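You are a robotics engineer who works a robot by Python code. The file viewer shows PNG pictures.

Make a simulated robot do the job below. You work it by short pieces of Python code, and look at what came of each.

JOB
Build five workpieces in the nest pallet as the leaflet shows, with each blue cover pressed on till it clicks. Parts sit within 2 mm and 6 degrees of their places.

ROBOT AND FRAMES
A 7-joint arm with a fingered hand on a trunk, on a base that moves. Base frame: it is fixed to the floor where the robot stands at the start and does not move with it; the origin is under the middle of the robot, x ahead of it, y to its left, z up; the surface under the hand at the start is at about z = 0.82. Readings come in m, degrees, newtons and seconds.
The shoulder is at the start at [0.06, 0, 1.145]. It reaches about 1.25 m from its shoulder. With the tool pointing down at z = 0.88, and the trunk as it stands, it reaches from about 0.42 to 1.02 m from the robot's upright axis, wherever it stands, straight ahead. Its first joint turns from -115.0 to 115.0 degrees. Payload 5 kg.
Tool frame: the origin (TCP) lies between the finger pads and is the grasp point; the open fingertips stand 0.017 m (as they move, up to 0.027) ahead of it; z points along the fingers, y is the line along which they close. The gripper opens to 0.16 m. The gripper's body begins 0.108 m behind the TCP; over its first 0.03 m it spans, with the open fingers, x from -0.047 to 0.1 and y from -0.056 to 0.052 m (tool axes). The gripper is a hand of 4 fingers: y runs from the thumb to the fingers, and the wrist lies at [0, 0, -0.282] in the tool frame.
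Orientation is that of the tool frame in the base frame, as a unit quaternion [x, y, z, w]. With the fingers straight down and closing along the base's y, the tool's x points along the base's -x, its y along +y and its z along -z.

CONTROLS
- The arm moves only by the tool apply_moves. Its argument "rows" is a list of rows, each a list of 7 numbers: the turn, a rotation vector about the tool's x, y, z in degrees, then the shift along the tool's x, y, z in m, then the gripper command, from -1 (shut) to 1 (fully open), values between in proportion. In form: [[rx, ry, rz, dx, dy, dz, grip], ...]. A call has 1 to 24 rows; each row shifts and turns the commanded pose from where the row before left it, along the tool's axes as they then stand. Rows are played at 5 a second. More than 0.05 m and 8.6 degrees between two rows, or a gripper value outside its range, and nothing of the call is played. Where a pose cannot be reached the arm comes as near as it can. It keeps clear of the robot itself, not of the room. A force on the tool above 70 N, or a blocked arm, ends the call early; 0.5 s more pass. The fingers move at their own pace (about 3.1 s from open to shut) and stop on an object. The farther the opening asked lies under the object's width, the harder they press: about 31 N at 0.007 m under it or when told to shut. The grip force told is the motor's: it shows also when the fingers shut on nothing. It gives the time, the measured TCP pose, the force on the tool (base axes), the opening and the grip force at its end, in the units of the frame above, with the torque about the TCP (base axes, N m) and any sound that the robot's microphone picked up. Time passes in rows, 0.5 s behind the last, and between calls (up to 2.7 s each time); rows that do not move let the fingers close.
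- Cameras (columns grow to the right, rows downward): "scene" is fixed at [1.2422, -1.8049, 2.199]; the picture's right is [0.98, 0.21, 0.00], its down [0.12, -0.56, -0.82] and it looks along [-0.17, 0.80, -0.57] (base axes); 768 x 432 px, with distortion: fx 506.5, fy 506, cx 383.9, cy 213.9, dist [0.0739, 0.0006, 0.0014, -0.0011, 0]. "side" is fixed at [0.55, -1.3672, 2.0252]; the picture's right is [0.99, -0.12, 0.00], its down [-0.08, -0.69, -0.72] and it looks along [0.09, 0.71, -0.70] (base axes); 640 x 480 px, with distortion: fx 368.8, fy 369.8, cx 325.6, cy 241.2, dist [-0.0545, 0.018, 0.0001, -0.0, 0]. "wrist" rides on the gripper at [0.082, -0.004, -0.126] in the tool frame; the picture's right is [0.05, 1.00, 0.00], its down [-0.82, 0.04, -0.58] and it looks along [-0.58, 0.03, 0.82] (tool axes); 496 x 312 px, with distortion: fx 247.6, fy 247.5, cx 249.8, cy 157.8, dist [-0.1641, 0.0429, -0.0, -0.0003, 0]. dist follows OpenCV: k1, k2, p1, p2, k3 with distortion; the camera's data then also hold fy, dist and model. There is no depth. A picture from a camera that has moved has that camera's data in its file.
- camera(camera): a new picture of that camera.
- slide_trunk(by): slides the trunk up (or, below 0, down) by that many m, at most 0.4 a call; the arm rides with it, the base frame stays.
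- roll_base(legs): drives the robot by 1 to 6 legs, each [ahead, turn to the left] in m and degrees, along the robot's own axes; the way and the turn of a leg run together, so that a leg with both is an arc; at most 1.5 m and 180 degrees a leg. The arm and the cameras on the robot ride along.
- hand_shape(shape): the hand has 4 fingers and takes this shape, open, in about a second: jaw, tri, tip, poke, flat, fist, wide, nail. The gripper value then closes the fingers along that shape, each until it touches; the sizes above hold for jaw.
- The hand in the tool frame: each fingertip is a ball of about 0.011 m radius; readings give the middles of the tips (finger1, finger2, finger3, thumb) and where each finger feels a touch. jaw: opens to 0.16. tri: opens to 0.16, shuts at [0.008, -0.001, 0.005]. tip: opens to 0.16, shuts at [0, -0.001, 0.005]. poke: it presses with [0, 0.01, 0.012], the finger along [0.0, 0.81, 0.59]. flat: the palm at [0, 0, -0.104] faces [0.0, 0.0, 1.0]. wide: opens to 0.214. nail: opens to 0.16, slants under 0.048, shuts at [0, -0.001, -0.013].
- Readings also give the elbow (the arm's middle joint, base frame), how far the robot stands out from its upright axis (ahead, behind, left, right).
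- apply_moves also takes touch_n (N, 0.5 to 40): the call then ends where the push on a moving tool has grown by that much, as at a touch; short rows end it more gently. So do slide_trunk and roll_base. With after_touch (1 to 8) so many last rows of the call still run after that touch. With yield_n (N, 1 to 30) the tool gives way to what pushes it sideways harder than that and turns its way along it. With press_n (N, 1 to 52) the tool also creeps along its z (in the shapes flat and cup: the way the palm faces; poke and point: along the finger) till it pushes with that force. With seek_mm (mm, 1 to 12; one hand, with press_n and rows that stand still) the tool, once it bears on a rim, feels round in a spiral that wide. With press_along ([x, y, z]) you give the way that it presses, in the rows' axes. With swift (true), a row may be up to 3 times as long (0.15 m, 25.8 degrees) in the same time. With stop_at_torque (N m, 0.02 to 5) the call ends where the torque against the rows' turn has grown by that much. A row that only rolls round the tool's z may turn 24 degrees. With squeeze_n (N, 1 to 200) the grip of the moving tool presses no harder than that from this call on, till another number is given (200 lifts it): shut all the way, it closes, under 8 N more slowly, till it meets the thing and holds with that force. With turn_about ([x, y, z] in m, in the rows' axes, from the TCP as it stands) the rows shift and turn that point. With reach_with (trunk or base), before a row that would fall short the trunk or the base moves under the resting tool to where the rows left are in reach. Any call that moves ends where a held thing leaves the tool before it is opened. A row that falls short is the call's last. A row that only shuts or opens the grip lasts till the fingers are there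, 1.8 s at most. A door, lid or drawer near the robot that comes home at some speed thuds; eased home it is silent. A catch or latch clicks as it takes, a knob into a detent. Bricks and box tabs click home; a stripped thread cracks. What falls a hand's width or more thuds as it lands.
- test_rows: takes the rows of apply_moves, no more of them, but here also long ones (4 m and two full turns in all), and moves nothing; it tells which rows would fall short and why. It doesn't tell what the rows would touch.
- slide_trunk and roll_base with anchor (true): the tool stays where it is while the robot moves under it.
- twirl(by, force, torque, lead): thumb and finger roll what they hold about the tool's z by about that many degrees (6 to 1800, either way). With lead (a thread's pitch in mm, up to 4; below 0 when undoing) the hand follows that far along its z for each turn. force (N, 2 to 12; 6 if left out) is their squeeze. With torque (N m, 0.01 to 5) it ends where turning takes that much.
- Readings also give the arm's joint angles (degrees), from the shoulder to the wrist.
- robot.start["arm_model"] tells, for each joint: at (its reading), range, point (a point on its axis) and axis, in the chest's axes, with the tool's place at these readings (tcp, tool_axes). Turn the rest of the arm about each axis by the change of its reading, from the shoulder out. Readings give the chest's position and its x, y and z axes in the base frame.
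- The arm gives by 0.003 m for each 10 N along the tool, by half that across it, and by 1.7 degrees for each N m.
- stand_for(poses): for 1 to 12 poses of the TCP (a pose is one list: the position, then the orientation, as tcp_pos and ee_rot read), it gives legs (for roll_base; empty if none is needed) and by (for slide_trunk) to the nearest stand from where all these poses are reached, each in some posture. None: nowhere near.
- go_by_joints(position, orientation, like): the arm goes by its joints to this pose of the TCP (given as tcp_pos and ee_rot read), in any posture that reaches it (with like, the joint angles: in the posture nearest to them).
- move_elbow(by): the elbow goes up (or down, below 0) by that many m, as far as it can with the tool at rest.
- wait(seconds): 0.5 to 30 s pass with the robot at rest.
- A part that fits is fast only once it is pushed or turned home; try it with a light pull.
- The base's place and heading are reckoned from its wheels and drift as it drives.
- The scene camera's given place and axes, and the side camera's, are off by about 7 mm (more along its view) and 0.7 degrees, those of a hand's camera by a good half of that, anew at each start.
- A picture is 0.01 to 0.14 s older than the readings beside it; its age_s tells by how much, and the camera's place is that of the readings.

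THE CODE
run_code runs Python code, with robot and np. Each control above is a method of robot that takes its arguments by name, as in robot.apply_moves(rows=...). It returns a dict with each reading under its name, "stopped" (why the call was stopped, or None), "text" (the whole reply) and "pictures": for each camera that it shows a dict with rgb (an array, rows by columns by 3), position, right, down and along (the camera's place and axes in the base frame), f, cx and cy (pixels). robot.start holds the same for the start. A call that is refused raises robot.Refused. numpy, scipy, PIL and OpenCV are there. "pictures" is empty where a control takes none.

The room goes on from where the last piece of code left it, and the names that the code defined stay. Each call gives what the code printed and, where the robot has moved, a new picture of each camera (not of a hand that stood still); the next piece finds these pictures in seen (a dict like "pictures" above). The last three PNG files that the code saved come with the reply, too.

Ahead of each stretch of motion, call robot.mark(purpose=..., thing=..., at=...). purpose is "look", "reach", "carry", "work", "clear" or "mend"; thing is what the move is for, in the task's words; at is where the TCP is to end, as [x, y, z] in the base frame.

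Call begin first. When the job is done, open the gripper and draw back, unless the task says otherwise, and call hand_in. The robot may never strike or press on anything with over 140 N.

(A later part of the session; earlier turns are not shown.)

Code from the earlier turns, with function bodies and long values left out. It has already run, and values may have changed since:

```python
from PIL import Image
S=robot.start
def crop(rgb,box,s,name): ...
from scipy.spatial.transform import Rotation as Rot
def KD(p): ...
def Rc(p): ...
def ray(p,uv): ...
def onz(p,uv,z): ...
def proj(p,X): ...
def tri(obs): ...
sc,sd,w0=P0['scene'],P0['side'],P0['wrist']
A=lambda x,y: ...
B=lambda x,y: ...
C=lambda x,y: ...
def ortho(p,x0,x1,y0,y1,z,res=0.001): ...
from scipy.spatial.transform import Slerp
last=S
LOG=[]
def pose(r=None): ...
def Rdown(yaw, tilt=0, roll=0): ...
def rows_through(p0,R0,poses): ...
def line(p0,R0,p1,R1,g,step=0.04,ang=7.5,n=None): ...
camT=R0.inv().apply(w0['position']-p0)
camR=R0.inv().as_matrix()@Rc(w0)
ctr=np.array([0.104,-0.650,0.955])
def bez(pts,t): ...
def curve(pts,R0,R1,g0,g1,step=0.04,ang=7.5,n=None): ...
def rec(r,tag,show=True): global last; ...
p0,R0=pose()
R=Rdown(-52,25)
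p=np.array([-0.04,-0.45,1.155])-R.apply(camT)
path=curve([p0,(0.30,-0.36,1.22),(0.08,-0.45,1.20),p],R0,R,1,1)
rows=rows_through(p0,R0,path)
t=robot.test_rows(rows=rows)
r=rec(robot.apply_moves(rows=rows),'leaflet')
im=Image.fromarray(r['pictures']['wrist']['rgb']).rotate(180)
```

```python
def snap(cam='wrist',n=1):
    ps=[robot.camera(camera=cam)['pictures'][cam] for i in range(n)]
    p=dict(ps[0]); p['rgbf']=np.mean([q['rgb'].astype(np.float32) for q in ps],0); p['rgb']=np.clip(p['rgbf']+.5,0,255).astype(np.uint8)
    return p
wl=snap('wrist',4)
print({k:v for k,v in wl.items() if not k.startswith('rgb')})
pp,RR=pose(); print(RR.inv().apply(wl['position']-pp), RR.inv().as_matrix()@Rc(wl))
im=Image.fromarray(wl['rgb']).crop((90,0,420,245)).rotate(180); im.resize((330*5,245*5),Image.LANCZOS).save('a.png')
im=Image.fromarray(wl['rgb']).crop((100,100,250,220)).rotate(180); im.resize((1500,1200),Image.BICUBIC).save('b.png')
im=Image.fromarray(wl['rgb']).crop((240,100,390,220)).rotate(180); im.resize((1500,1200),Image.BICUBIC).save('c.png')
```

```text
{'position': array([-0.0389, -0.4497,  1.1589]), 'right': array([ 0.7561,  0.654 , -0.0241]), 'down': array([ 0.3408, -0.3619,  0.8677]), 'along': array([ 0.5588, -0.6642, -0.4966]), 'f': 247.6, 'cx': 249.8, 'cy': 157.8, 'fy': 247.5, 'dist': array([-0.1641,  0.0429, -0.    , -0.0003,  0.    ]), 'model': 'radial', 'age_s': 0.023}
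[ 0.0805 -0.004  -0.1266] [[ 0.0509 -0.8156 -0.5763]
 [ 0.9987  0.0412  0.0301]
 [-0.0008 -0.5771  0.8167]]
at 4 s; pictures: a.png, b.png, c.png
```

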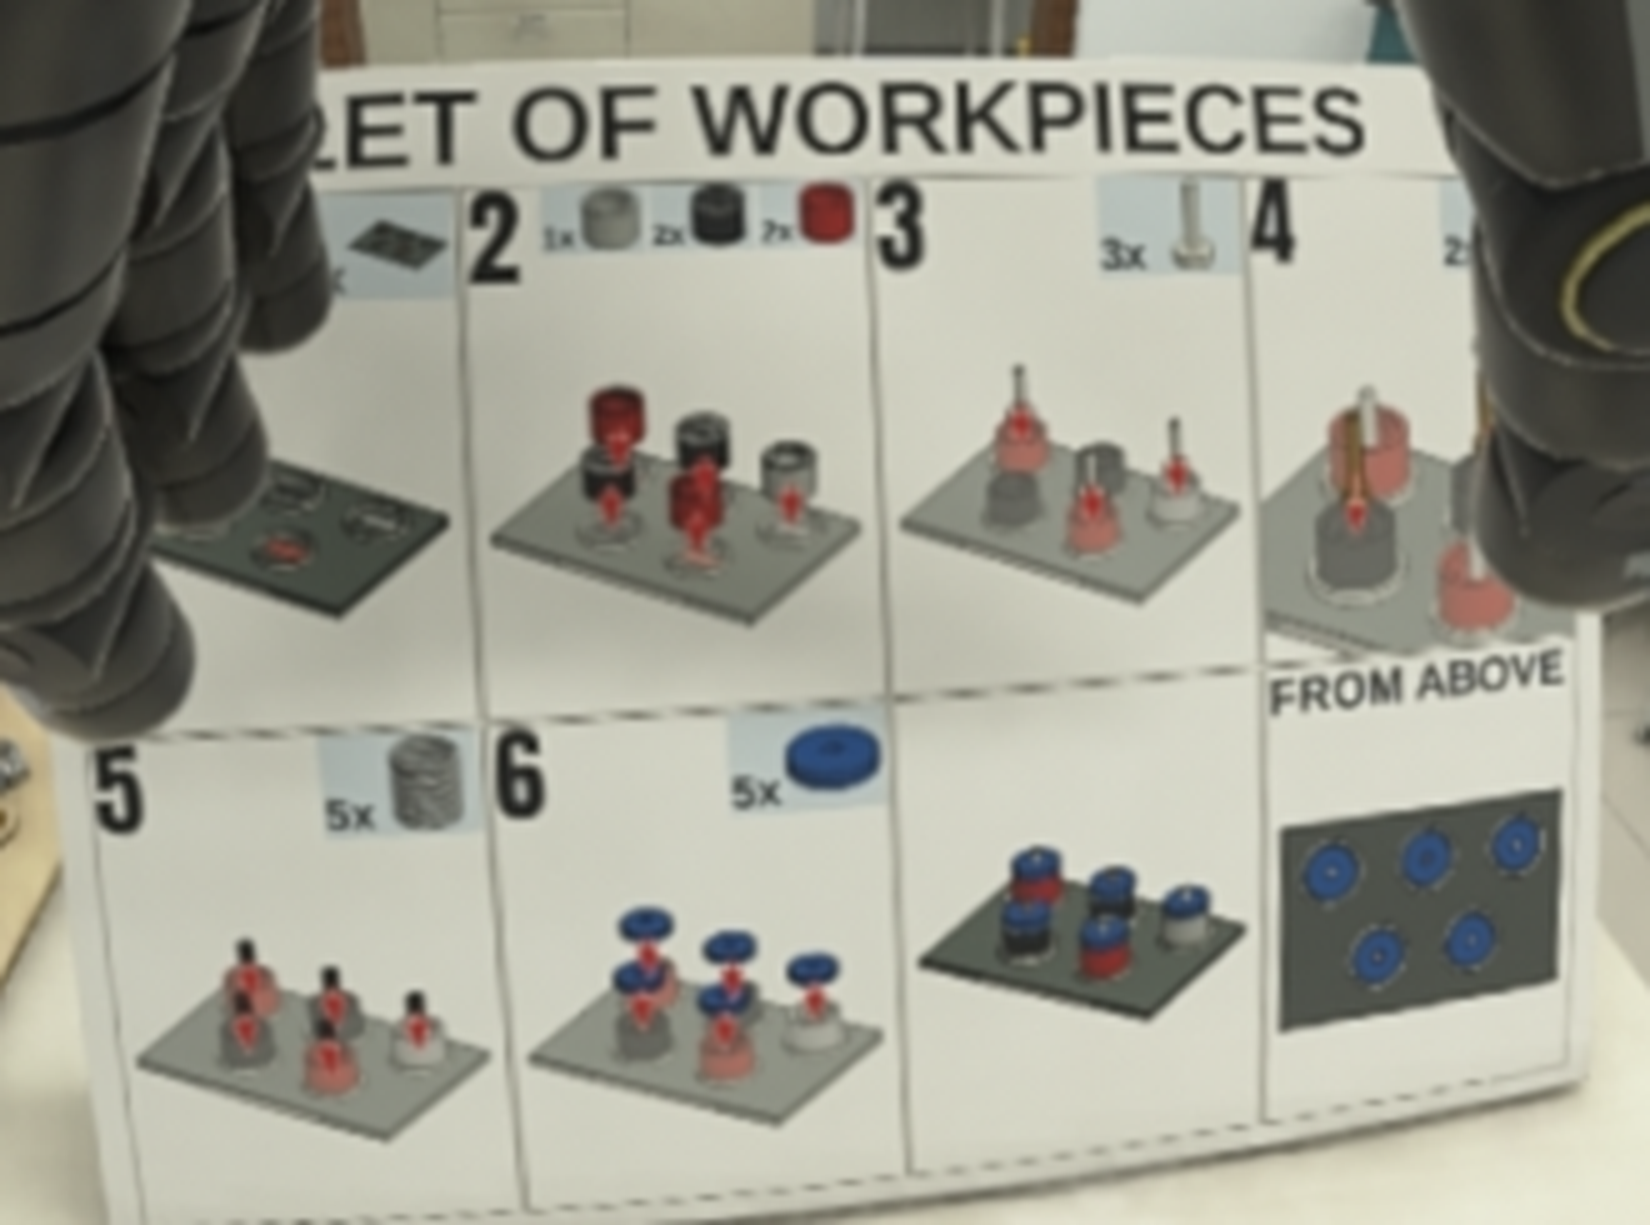

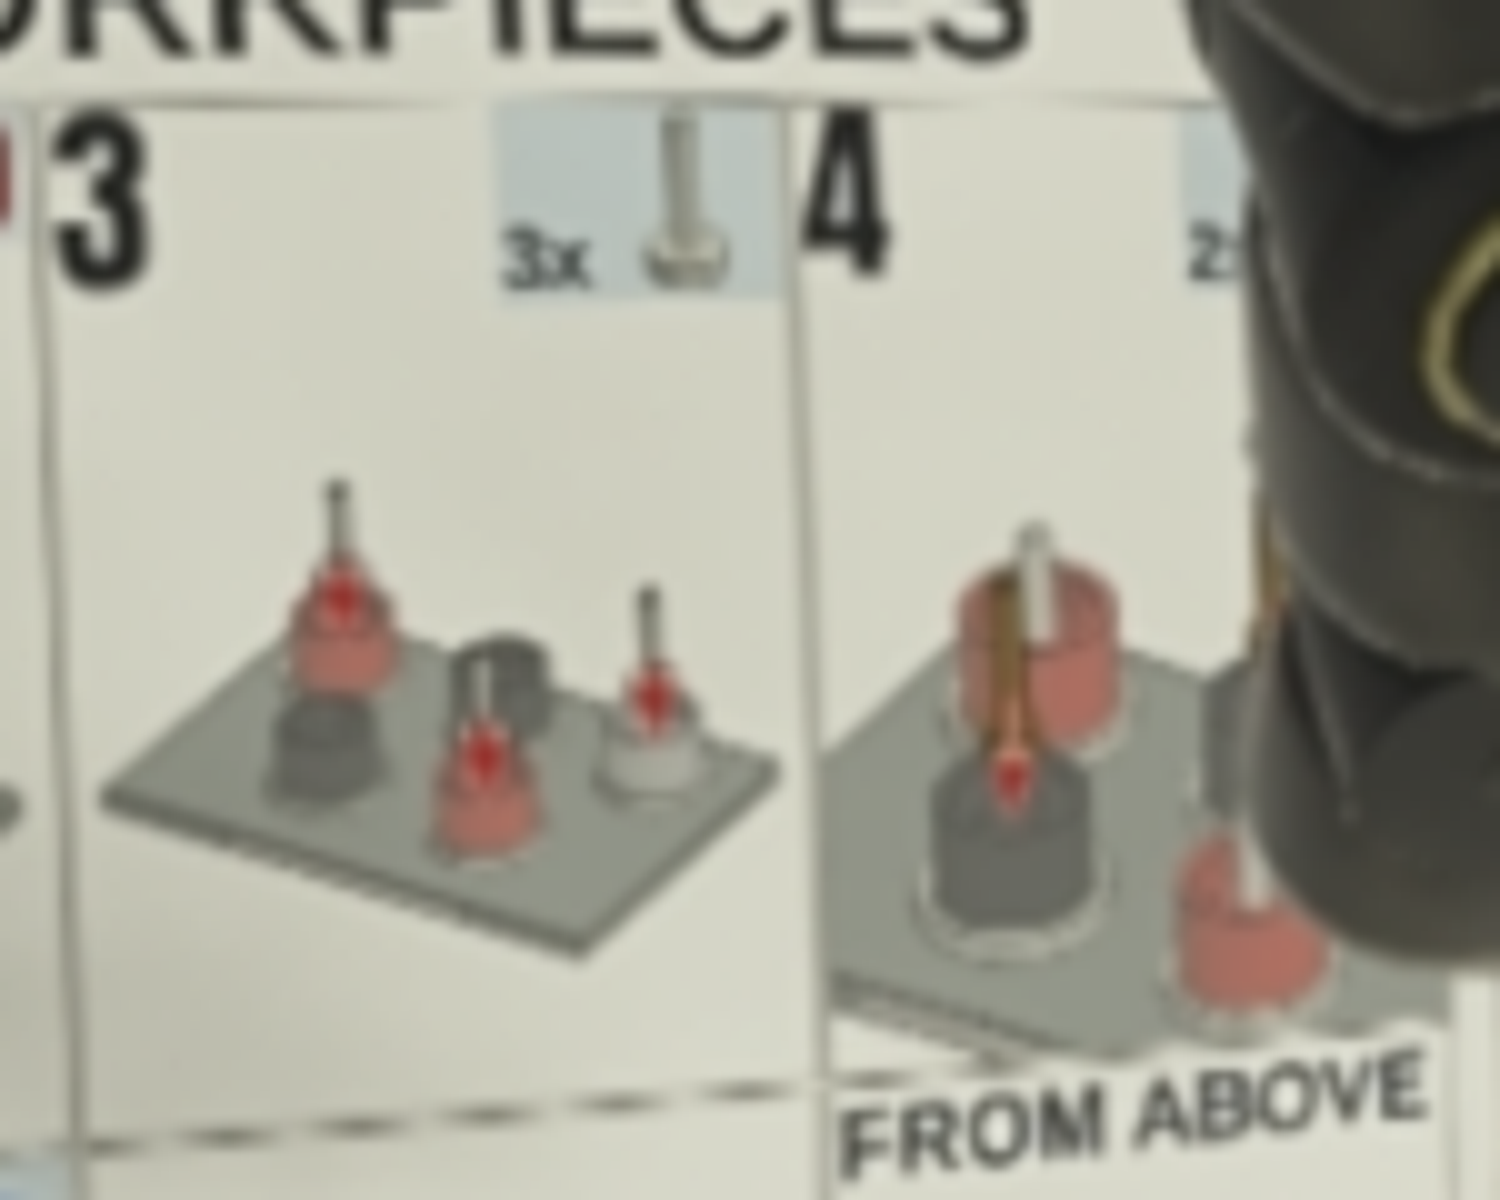

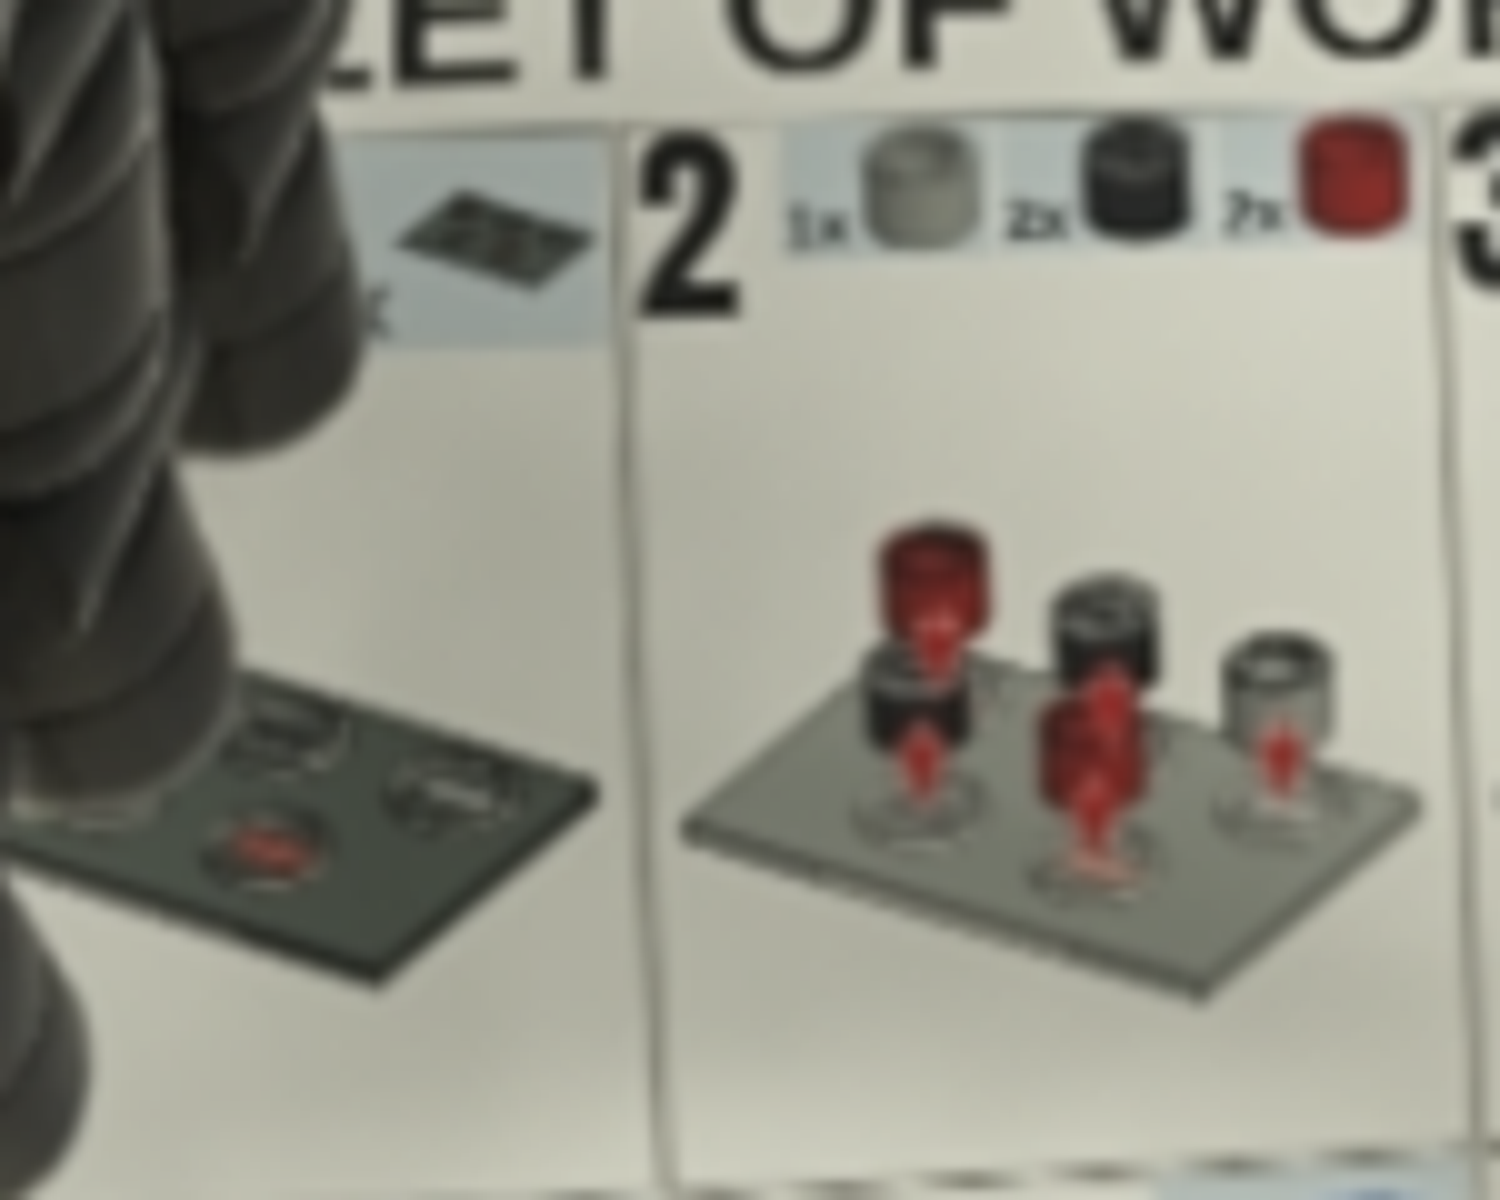

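```python
robot.mark(purpose='reach',thing='workpiece body',at=[0.40,-0.20,0.95])
r=rec(robot.hand_shape(shape='tip'),'tip')
wl2=snap('wrist',2)
print(wl2['position'])
Image.fromarray(wl2['rgb']).rotate(180).resize((1488,936),Image.LANCZOS).save('a.png')
# rough places from the start pictures
partsB=dict(silver=(702,440),blk1=(662,475),blk2=(746,513),red1=(868,522),red2=(762,625),
 cov1=(582,574),cov2=(647,607),cov3=(653,526),cov4=(709,502),cov5=(833,562),
 pis1=(713,604),pis2=(751,567),pis3=(787,533),br1=(675,640),br2=(821,505),
 sp1=(694,648),sp2=(704,537),sp3=(785,588),sp4=(802,604),sp5=(775,473))
partsC=dict(silver=(1098,30),blk2=(881,93),red1=(804,308),red2=(597,101),cov4=(940,21),cov5=(737,238),pis1=(686,12),pis2=(759,88),pis3=(825,162),br2=(884,231),sp2=(851,3),sp3=(694,149),sp4=(654,175),sp5=(975,160))
for k,v in partsB.items():
    print(k,onz(sd,B(*v),0.835),onz(w0,C(*partsC[k]),0.835) if k in partsC else '')
```

```text
tip | time: 4.8
tcp_pos: [0.0423, -0.5469, 1.0782]
ee_rot: [0.426, 0.879, -0.095, 0.194]
wrist_force: [-0.3, -0.4, 0.4]
wrist_torque: [0.03, -0.02, 0.0]
opening: 0.1597
grip_force: 0.1
shape: tip
fingertips: [[0.0306, 0.1204, -0.0113], [-0.0003, 0.0901, 0.0066], [-0.0301, 0.1205, -0.0122], [0.0, -0.0931, 0.0038]]
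joint angles: [89.5, 7.8, -12.7, 128.1, 39.1, 33.8, -171.0]
elbow: [0.048, -0.1096, 1.6302]
trunk travel left (down, up): [-0.5, 0.49]
robot x, y, heading: [-0.0033, -0.0016, -0.1]
stands out: [0.31, 0.31, 0.35, 0.628]
chest position: [-0.0, -0.0002, 1.1442]
chest axes: [[1.0, 0.0, 0.0], [0.0, 1.0, 0.0001], [0.0, -0.0001, 1.0]]
[-0.039  -0.4498  1.1589]
silver [ 0.3733 -0.1656  0.835 ] [ 0.3986 -0.1935  0.835 ]
blk1 [ 0.33  -0.215  0.835] 
blk2 [ 0.4224 -0.2826  0.835 ] [ 0.4435 -0.3085  0.835 ]
red1 [ 0.5525 -0.3112  0.835 ] [ 0.5737 -0.3401  0.835 ]
red2 [ 0.4374 -0.436   0.835 ] [ 0.4552 -0.4644  0.835 ]
cov1 [ 0.2516 -0.3476  0.835 ] 
cov2 [ 0.321  -0.3993  0.835 ] 
cov3 [ 0.3229 -0.2894  0.835 ] 
cov4 [ 0.3824 -0.2617  0.835 ] [ 0.4038 -0.2815  0.835 ]
cov5 [ 0.5125 -0.3623  0.835 ] [ 0.5309 -0.3839  0.835 ]
pis1 [ 0.388  -0.4033  0.835 ] [ 0.4081 -0.4158  0.835 ]
pis2 [ 0.4271 -0.3589  0.835 ] [ 0.4452 -0.3754  0.835 ]
pis3 [ 0.4657 -0.3164  0.835 ] [ 0.4834 -0.3357  0.835 ]
br1 [ 0.3506 -0.4446  0.835 ] 
br2 [ 0.5034 -0.2807  0.835 ] [ 0.5215 -0.2965  0.835 ]
sp1 [ 0.3697 -0.4567  0.835 ] 
sp2 [ 0.3777 -0.3116  0.835 ] [ 0.3989 -0.3297  0.835 ]
sp3 [ 0.4617 -0.3911  0.835 ] [ 0.4799 -0.4103  0.835 ]
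sp4 [ 0.4784 -0.414   0.835 ] [ 0.4955 -0.4331  0.835 ]
sp5 [ 0.4547 -0.2269  0.835 ] [ 0.4756 -0.2493  0.835 ]
at 5 s; pictures: scene, wrist, side, a.png
```

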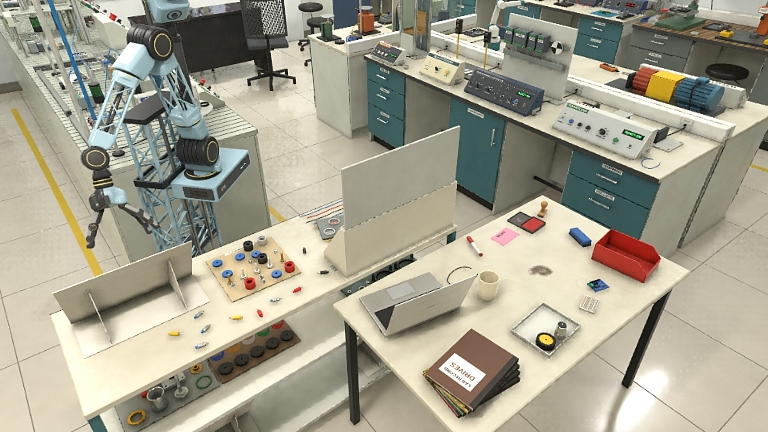

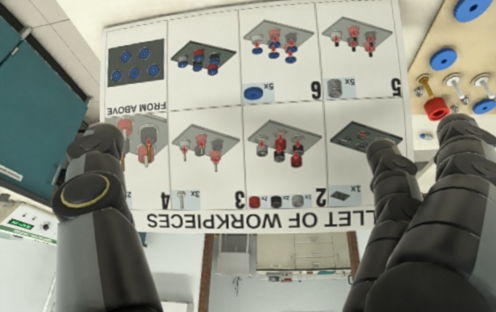

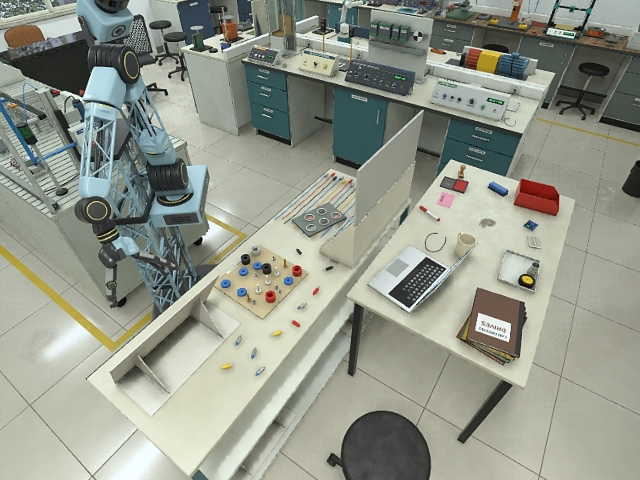

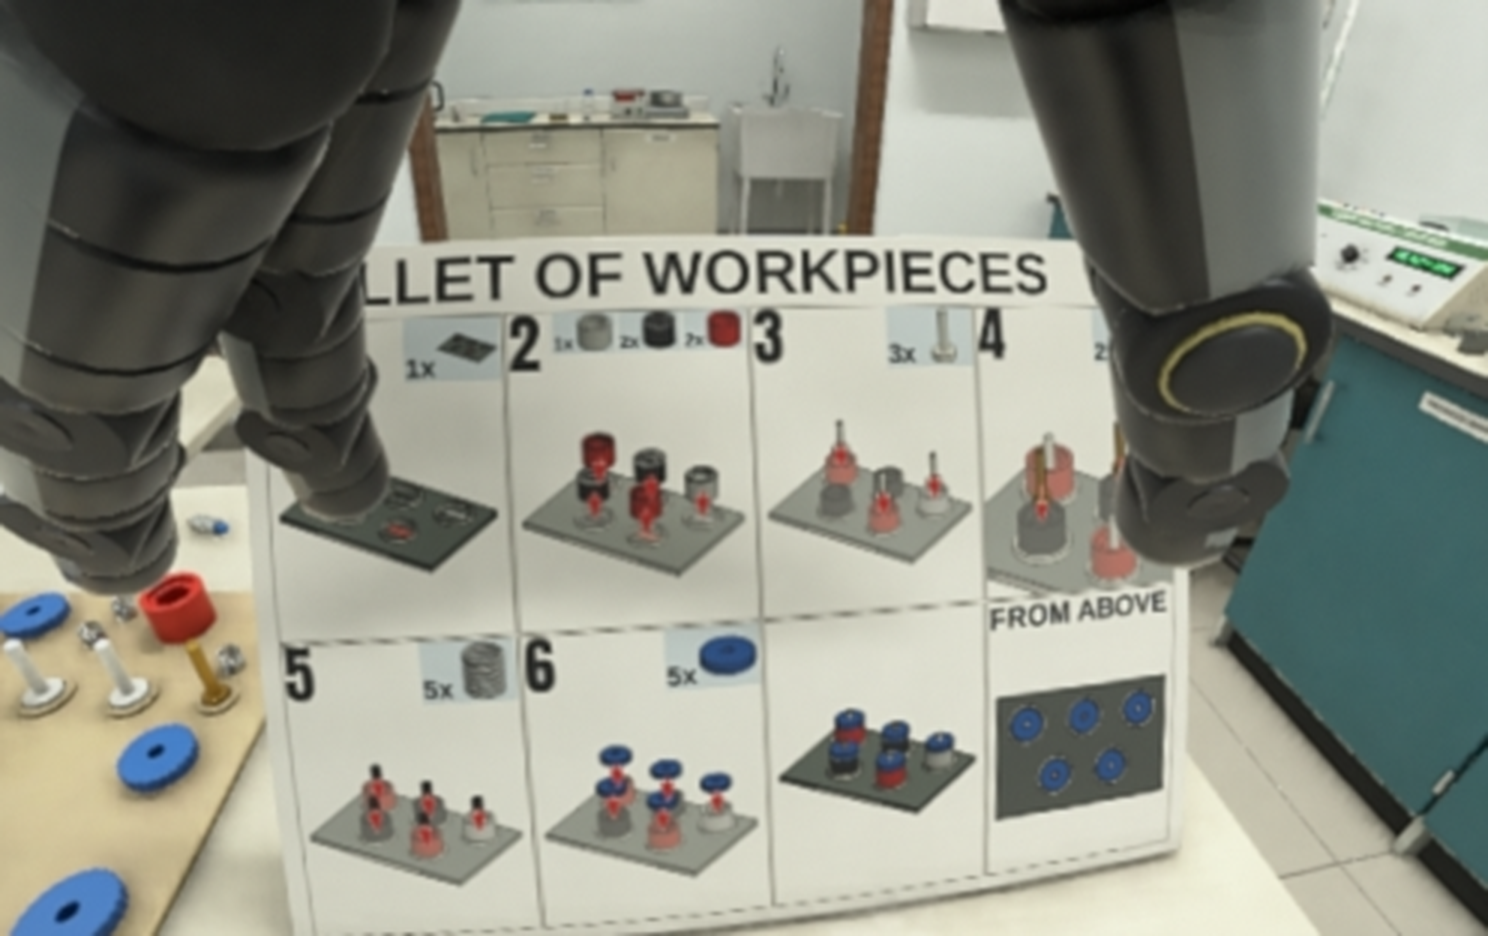

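```python
def G(op): return op/0.16*2-1
def run(path,tag,show=True,test=True,**kw):
    p0,R0=cur()
    rows=rows_through(p0,R0,path)
    if test:
        t=robot.test_rows(rows=rows)
        if 'every row is in reach' not in t['text']:
            print(t['text']); raise RuntimeError('not in reach')
    r=robot.apply_moves(rows=rows,**kw); r['goal']=path[-1]
    return rec(r,tag,show)
def cur(): return pose()
VIEWS={}
def view(tag,n=3):
    v=snap('wrist',n); v['r']=last; VIEWS[tag]=v
    pp,RR=pose(); print(tag,'cam',v['position'],'camT',RR.inv().apply(v['position']-pp))
    return v
def big(v,name,s=3,box=None):
    im=Image.fromarray(v['rgb']); im=im.crop(box) if box else im
    im.resize((int(im.width*s),int(im.height*s)),Image.BICUBIC).save(name)
w0['r']=S; w0['rgbf']=w0['rgb'].astype(np.float32); VIEWS['start']=w0; wl2['r']=last; VIEWS['leaf']=wl2
p0,R0=cur()
p=np.array([0.36,-0.30,1.0]); R=Rdown(-30)
path=curve([p0,(0.10,-0.44,1.12),(0.28,-0.34,1.10),p],R0,R,1,1)
for q,Q,g in path: print(q,Q.apply([0,-0.106,0.017])+q)
robot.mark(purpose='reach',thing='silver body',at=list(map(float,p)))
run(path,'over board')
v=view('b1'); big(v,'a.png')
```

```text
[ 0.0631 -0.5151  1.0889] [-0.0137 -0.5886  1.0741]
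[ 0.0884 -0.4855  1.0955] [ 0.0137 -0.5612  1.081 ]
[ 0.1166 -0.4581  1.0985] [ 0.0441 -0.5359  1.0842]
[ 0.1468 -0.4326  1.0982] [ 0.0765 -0.5125  1.084 ]
[ 0.1781 -0.4088  1.0948] [ 0.1102 -0.4906  1.0806]
[ 0.2101 -0.3865  1.0884] [ 0.1446 -0.4703  1.074 ]
[ 0.2423 -0.3658  1.0787] [ 0.1792 -0.4513  1.064 ]
[ 0.2742 -0.3465  1.0656] [ 0.2135 -0.4338  1.0505]
[ 0.3051 -0.3289  1.0484] [ 0.247  -0.4178  1.0328]
[ 0.3342 -0.3132  1.0268] [ 0.2786 -0.4036  1.0105]
[ 0.36 -0.3   1.  ] [ 0.307  -0.3918  0.983 ]
over board | time: 8.2
tcp_pos: [0.361, -0.3008, 0.9968]
ee_rot: [0.259, 0.966, 0.001, 0.0]
wrist_force: [0.5, 0.5, 0.4]
wrist_torque: [0.01, -0.01, 0.0]
opening: 0.1597
grip_force: 0.1
shape: tip
fingertips: [[0.0307, 0.1254, -0.0157], [-0.0003, 0.0901, 0.0066], [-0.0299, 0.1253, -0.0153], [0.0, -0.0931, 0.0038]]
joint angles: [63.3, 9.9, 19.5, 135.3, -5.4, 35.6, -99.5]
elbow: [0.1292, -0.1028, 1.6309]
joints allow a turn about the tool's z of: [340.0, -110.0]
trunk travel left (down, up): [-0.5, 0.49]
robot x, y, heading: [-0.0033, -0.0016, -0.1]
stands out: [0.466, 0.31, 0.35, 0.401]
chest position: [-0.0001, -0.0001, 1.1445]
chest axes: [[1.0, 0.0, 0.0001], [0.0, 1.0, 0.0], [-0.0001, 0.0, 1.0]]
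b1 cam [ 0.2892 -0.2629  1.124 ] camT [ 0.0812 -0.0029 -0.1272]
at 8 s; pictures: scene, wrist, side, a.png
```

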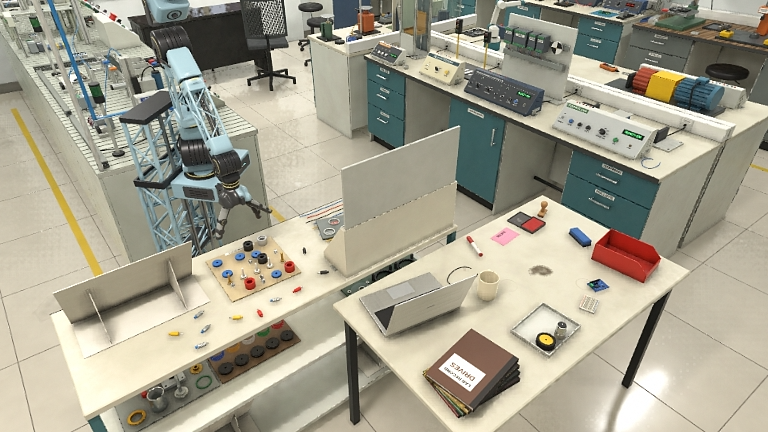

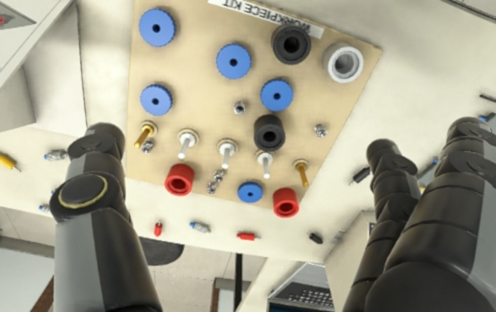

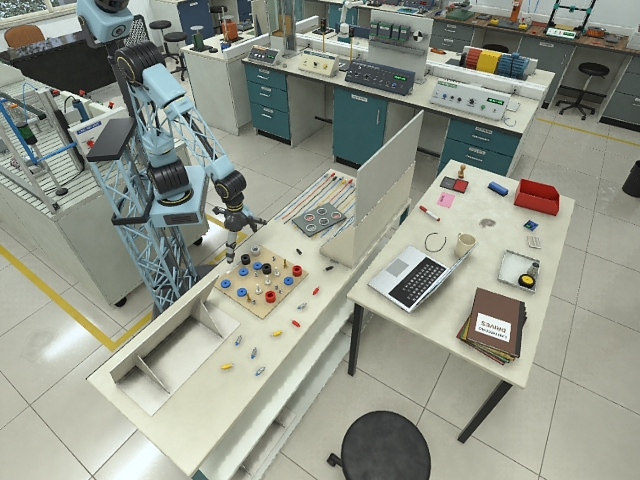

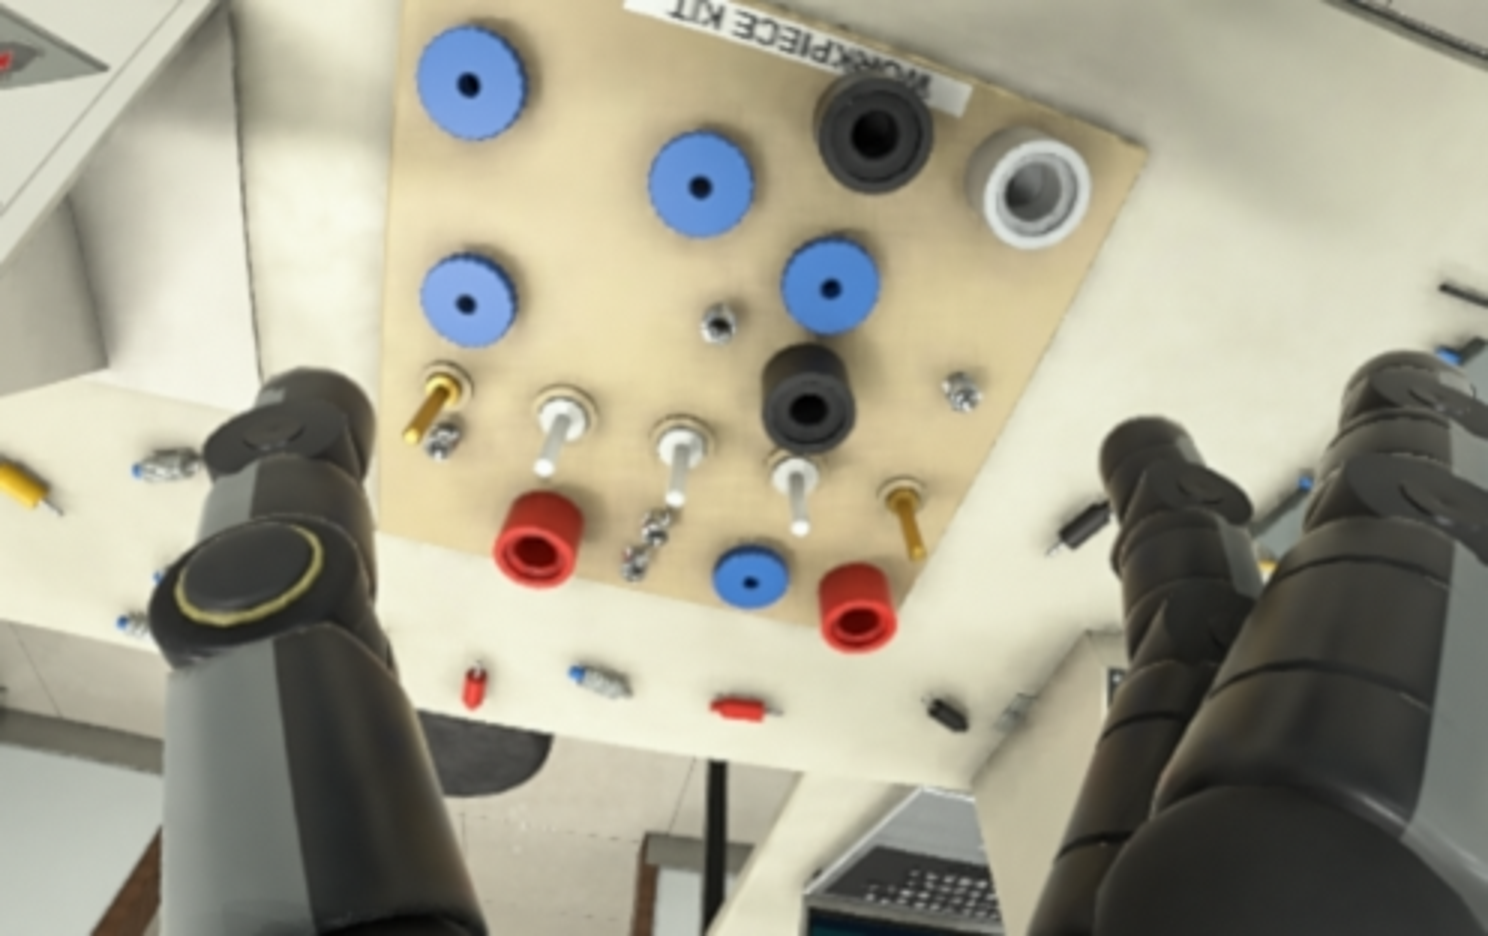

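```python
v=VIEWS['b1']
big(v,'a.png',9,(205,15,375,145))
big(v,'b.png',9,(125,110,320,225))
C3=lambda x,y:(x/3-.5+1/6,y/3-.5+1/6)
L3=lambda x,y:(495-(x/3-.5+1/6),311-(y/3-.5+1/6))
wl2=VIEWS['leaf']
for n,o in dict(
 cov1=[(v,C3(469,85)),(wl2,L3(68,912))],
 cov2=[(v,C3(465,303)),(wl2,L3(156,751))],
 cov4=[(v,C3(831,288)),(w0,C3(941,20))],
 cov5=[(v,C3(751,582)),(w0,C3(737,240)),(wl2,L3(33,611))],
 silver=[(v,C3(1037,193)),(w0,C3(1106,29))],
 blk2=[(v,C3(809,411)),(w0,C3(882,96))],
 red1=[(v,C3(858,623)),(w0,C3(805,315))],
 red2=[(v,C3(536,554)),(w0,C3(594,103)),(wl2,L3(172,598))],
 pis1=[(v,C3(545,467)),(wl2,L3(103,645))],
 pis2=[(v,C3(676,497)),(wl2,L3(12,648))],
 br1=[(v,C3(411,437)),(wl2,L3(195,645))],
 br2=[(v,C3(918,555)),(w0,C3(897,254))],
 c2=[(v,C3(1148,152)),(w0,C3(1167,65))],
 ).items(): print(n,*tri(o))
```

```text
cov1 [ 0.2701 -0.3669  0.8409] [array([-0.8,  1.6]), array([ 1.2, -1.6])]
cov2 [ 0.3374 -0.4205  0.8419] [array([-0.8,  1.6]), array([ 0.6, -1.4])]
cov4 [ 0.4026 -0.2825  0.8385] [array([0.9, 0.3]), array([-0.5, -0.6])]
cov5 [ 0.53   -0.3855  0.8419] [array([0. , 1.1]), array([-1.1, -0.2]), array([ 1.1, -1.1])]
silver [ 0.3971 -0.1971  0.851 ] [array([1.1, 0.2]), array([-0.6, -0.5])]
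blk2 [ 0.4422 -0.3118  0.8542] [array([1. , 0.3]), array([-0.6, -0.6])]
red1 [ 0.5693 -0.3418  0.8556] [array([0.7, 0.2]), array([-0.5, -0.4])]
red2 [ 0.4536 -0.4641  0.8546] [array([0.3, 0.2]), array([-1.2, -0.2]), array([ 0.8, -0.6])]
pis1 [ 0.4063 -0.4201  0.8726] [array([-0.7,  1.5]), array([ 0.4, -1.2])]
pis2 [ 0.445  -0.3788  0.872 ] [array([-0.5,  1.1]), array([ 0.4, -0.9])]
br1 [ 0.3674 -0.4621  0.8721] [array([-0.6,  1.4]), array([ 0.3, -1.1])]
br2 [ 0.5225 -0.2956  0.8732] [array([0.7, 0.2]), array([-0.5, -0.4])]
c2 [ 0.4117 -0.1417  0.8211] [array([0.9, 0.1]), array([-0.5, -0.3])]
at 8 s; pictures: a.png, b.png
```

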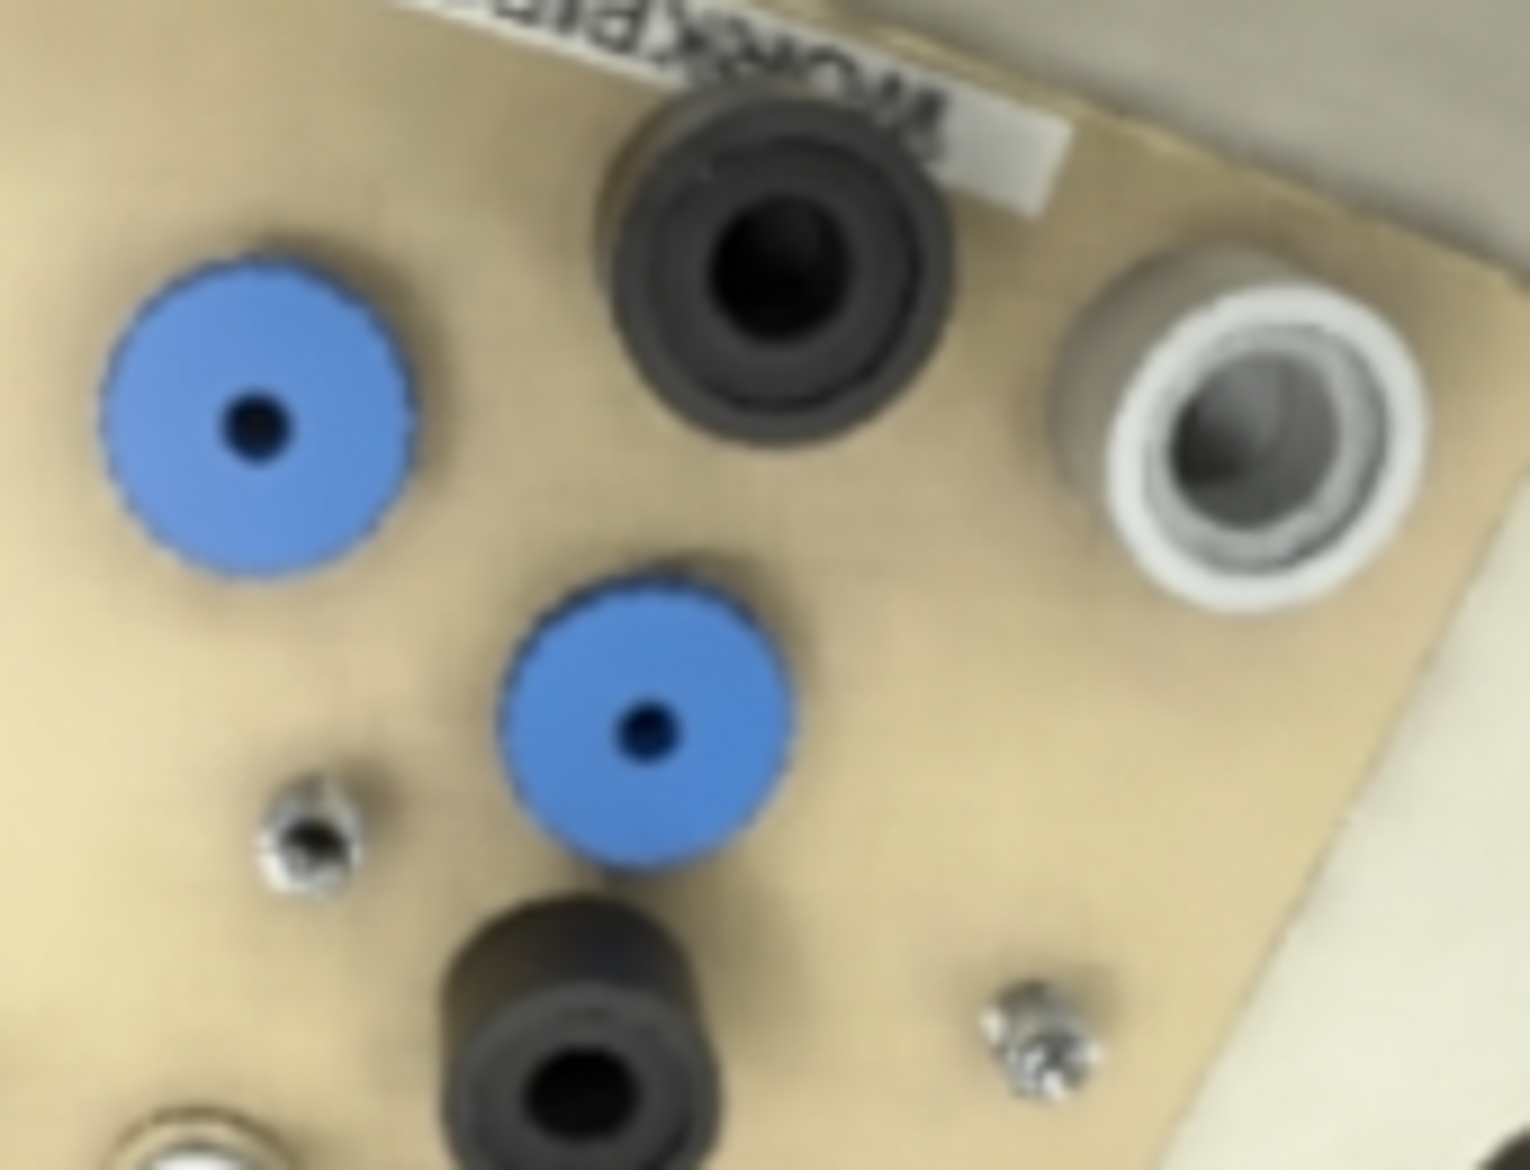

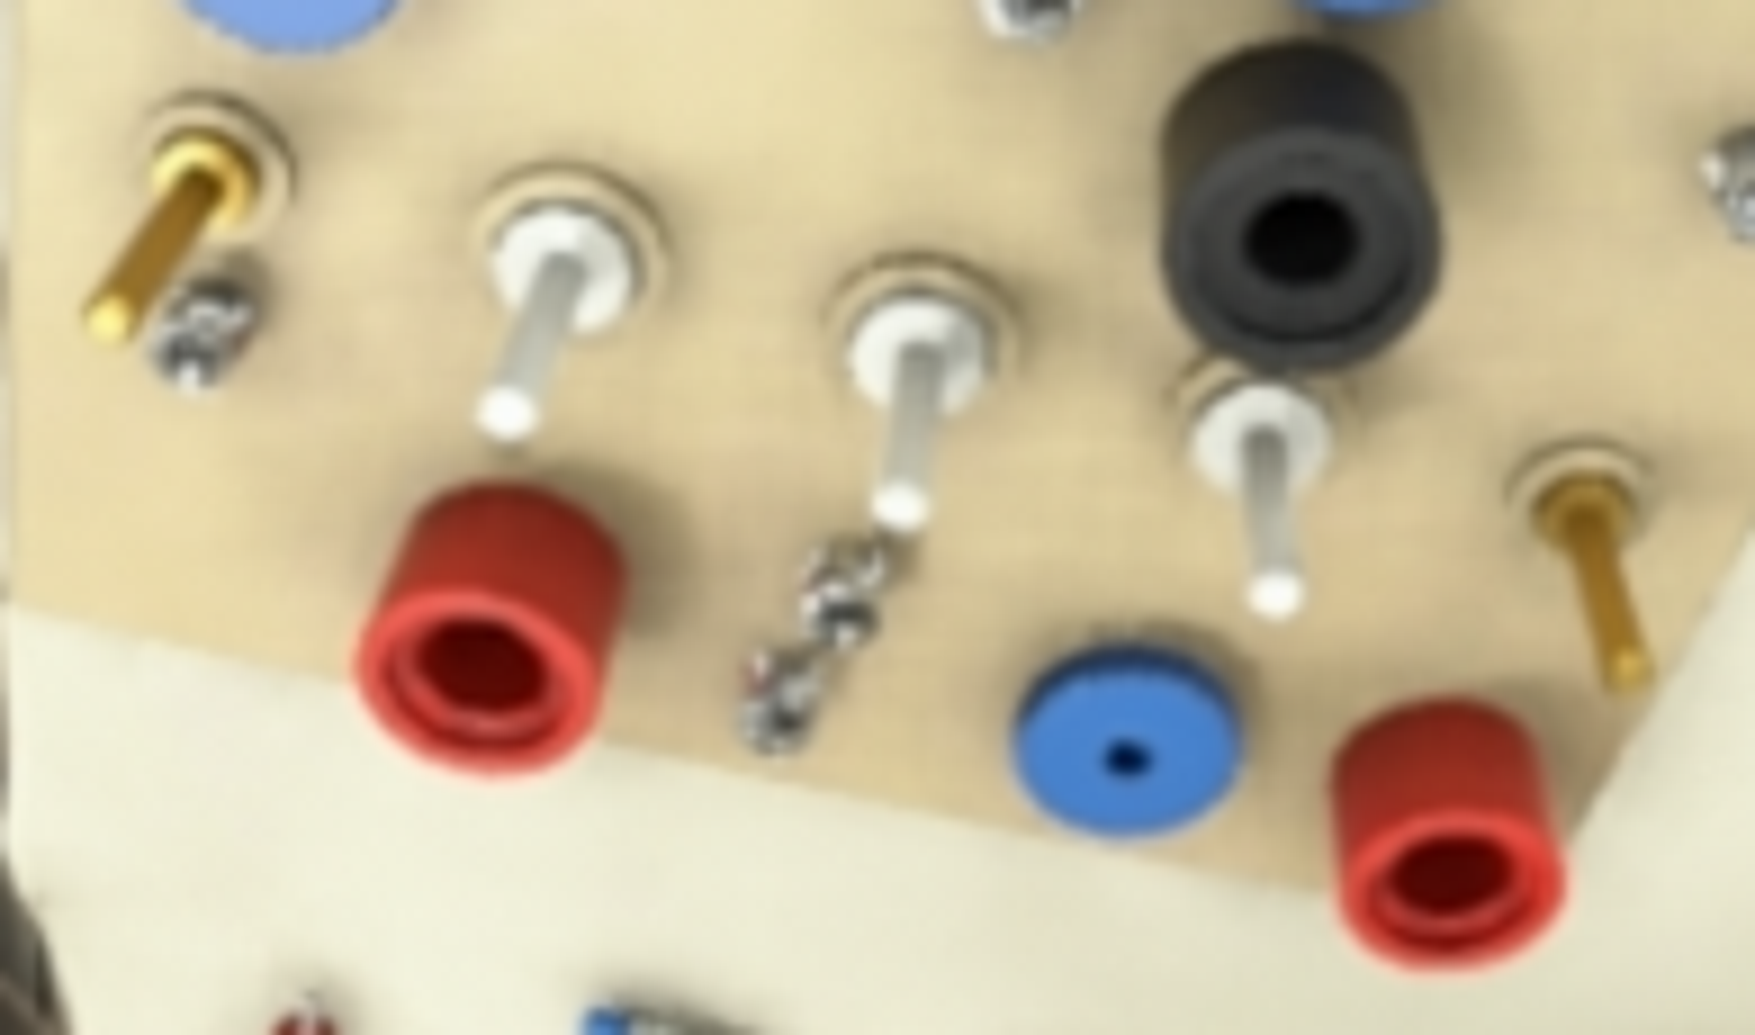

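```python
p0,R0=cur()
p=np.array([0.397,-0.197,0.895]); R=Rdown(0)
path=curve([p0,(0.39,-0.215,0.97),p],R0,R,1,G(0.062),n=9)
print(robot.test_rows(rows=rows_through(p0,R0,path+line(p,R,p-[0,0,0.05],R,G(0.062))))['text'])
robot.mark(purpose='reach',thing='silver body',at=[0.397,-0.197,0.848])
run(path,'above silver')
v=view('s1'); big(v,'a.png')
sv=snap('side',4); big(sv,'b.png',8,(200,170,330,310))
sv=snap('scene',4); big(sv,'c.png',8,(190,150,330,300))
```

```text
every row is in reach
fingertips at the last pose, as now bent (base frame): [[0.367, -0.072, 0.862], [0.397, -0.107, 0.841], [0.427, -0.072, 0.862], [0.396, -0.29, 0.843]]
above silver | time: 10.7
tcp_pos: [0.3968, -0.1978, 0.8961]
ee_rot: [0.001, 1.0, -0.001, 0.001]
wrist_force: [0.4, -0.1, 0.4]
wrist_torque: [0.0, 0.03, -0.03]
opening: 0.0624
grip_force: 1.7
shape: tip
fingertips: [[0.0297, 0.1227, -0.0123], [0.0002, 0.0375, 0.0052], [-0.0303, 0.1231, -0.0133], [-0.0001, -0.0466, 0.0039]]
joint angles: [48.9, 20.3, 20.3, 142.7, -21.6, 19.4, -99.0]
elbow: [0.2103, -0.1493, 1.5979]
joints allow a turn about the tool's z of: [360.0, -120.0]
trunk travel left (down, up): [-0.5, 0.49]
robot x, y, heading: [-0.0033, -0.0016, -0.1]
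stands out: [0.455, 0.31, 0.35, 0.35]
chest position: [0.0002, -0.0002, 1.1445]
chest axes: [[1.0, 0.0, -0.0002], [0.0, 1.0, 0.0001], [0.0002, -0.0001, 1.0]]
s1 cam [ 0.3154 -0.1985  1.0211] camT [ 0.0811 -0.0011 -0.1252]
at 11 s; pictures: scene, wrist, side, a.png, b.png, c.png
```

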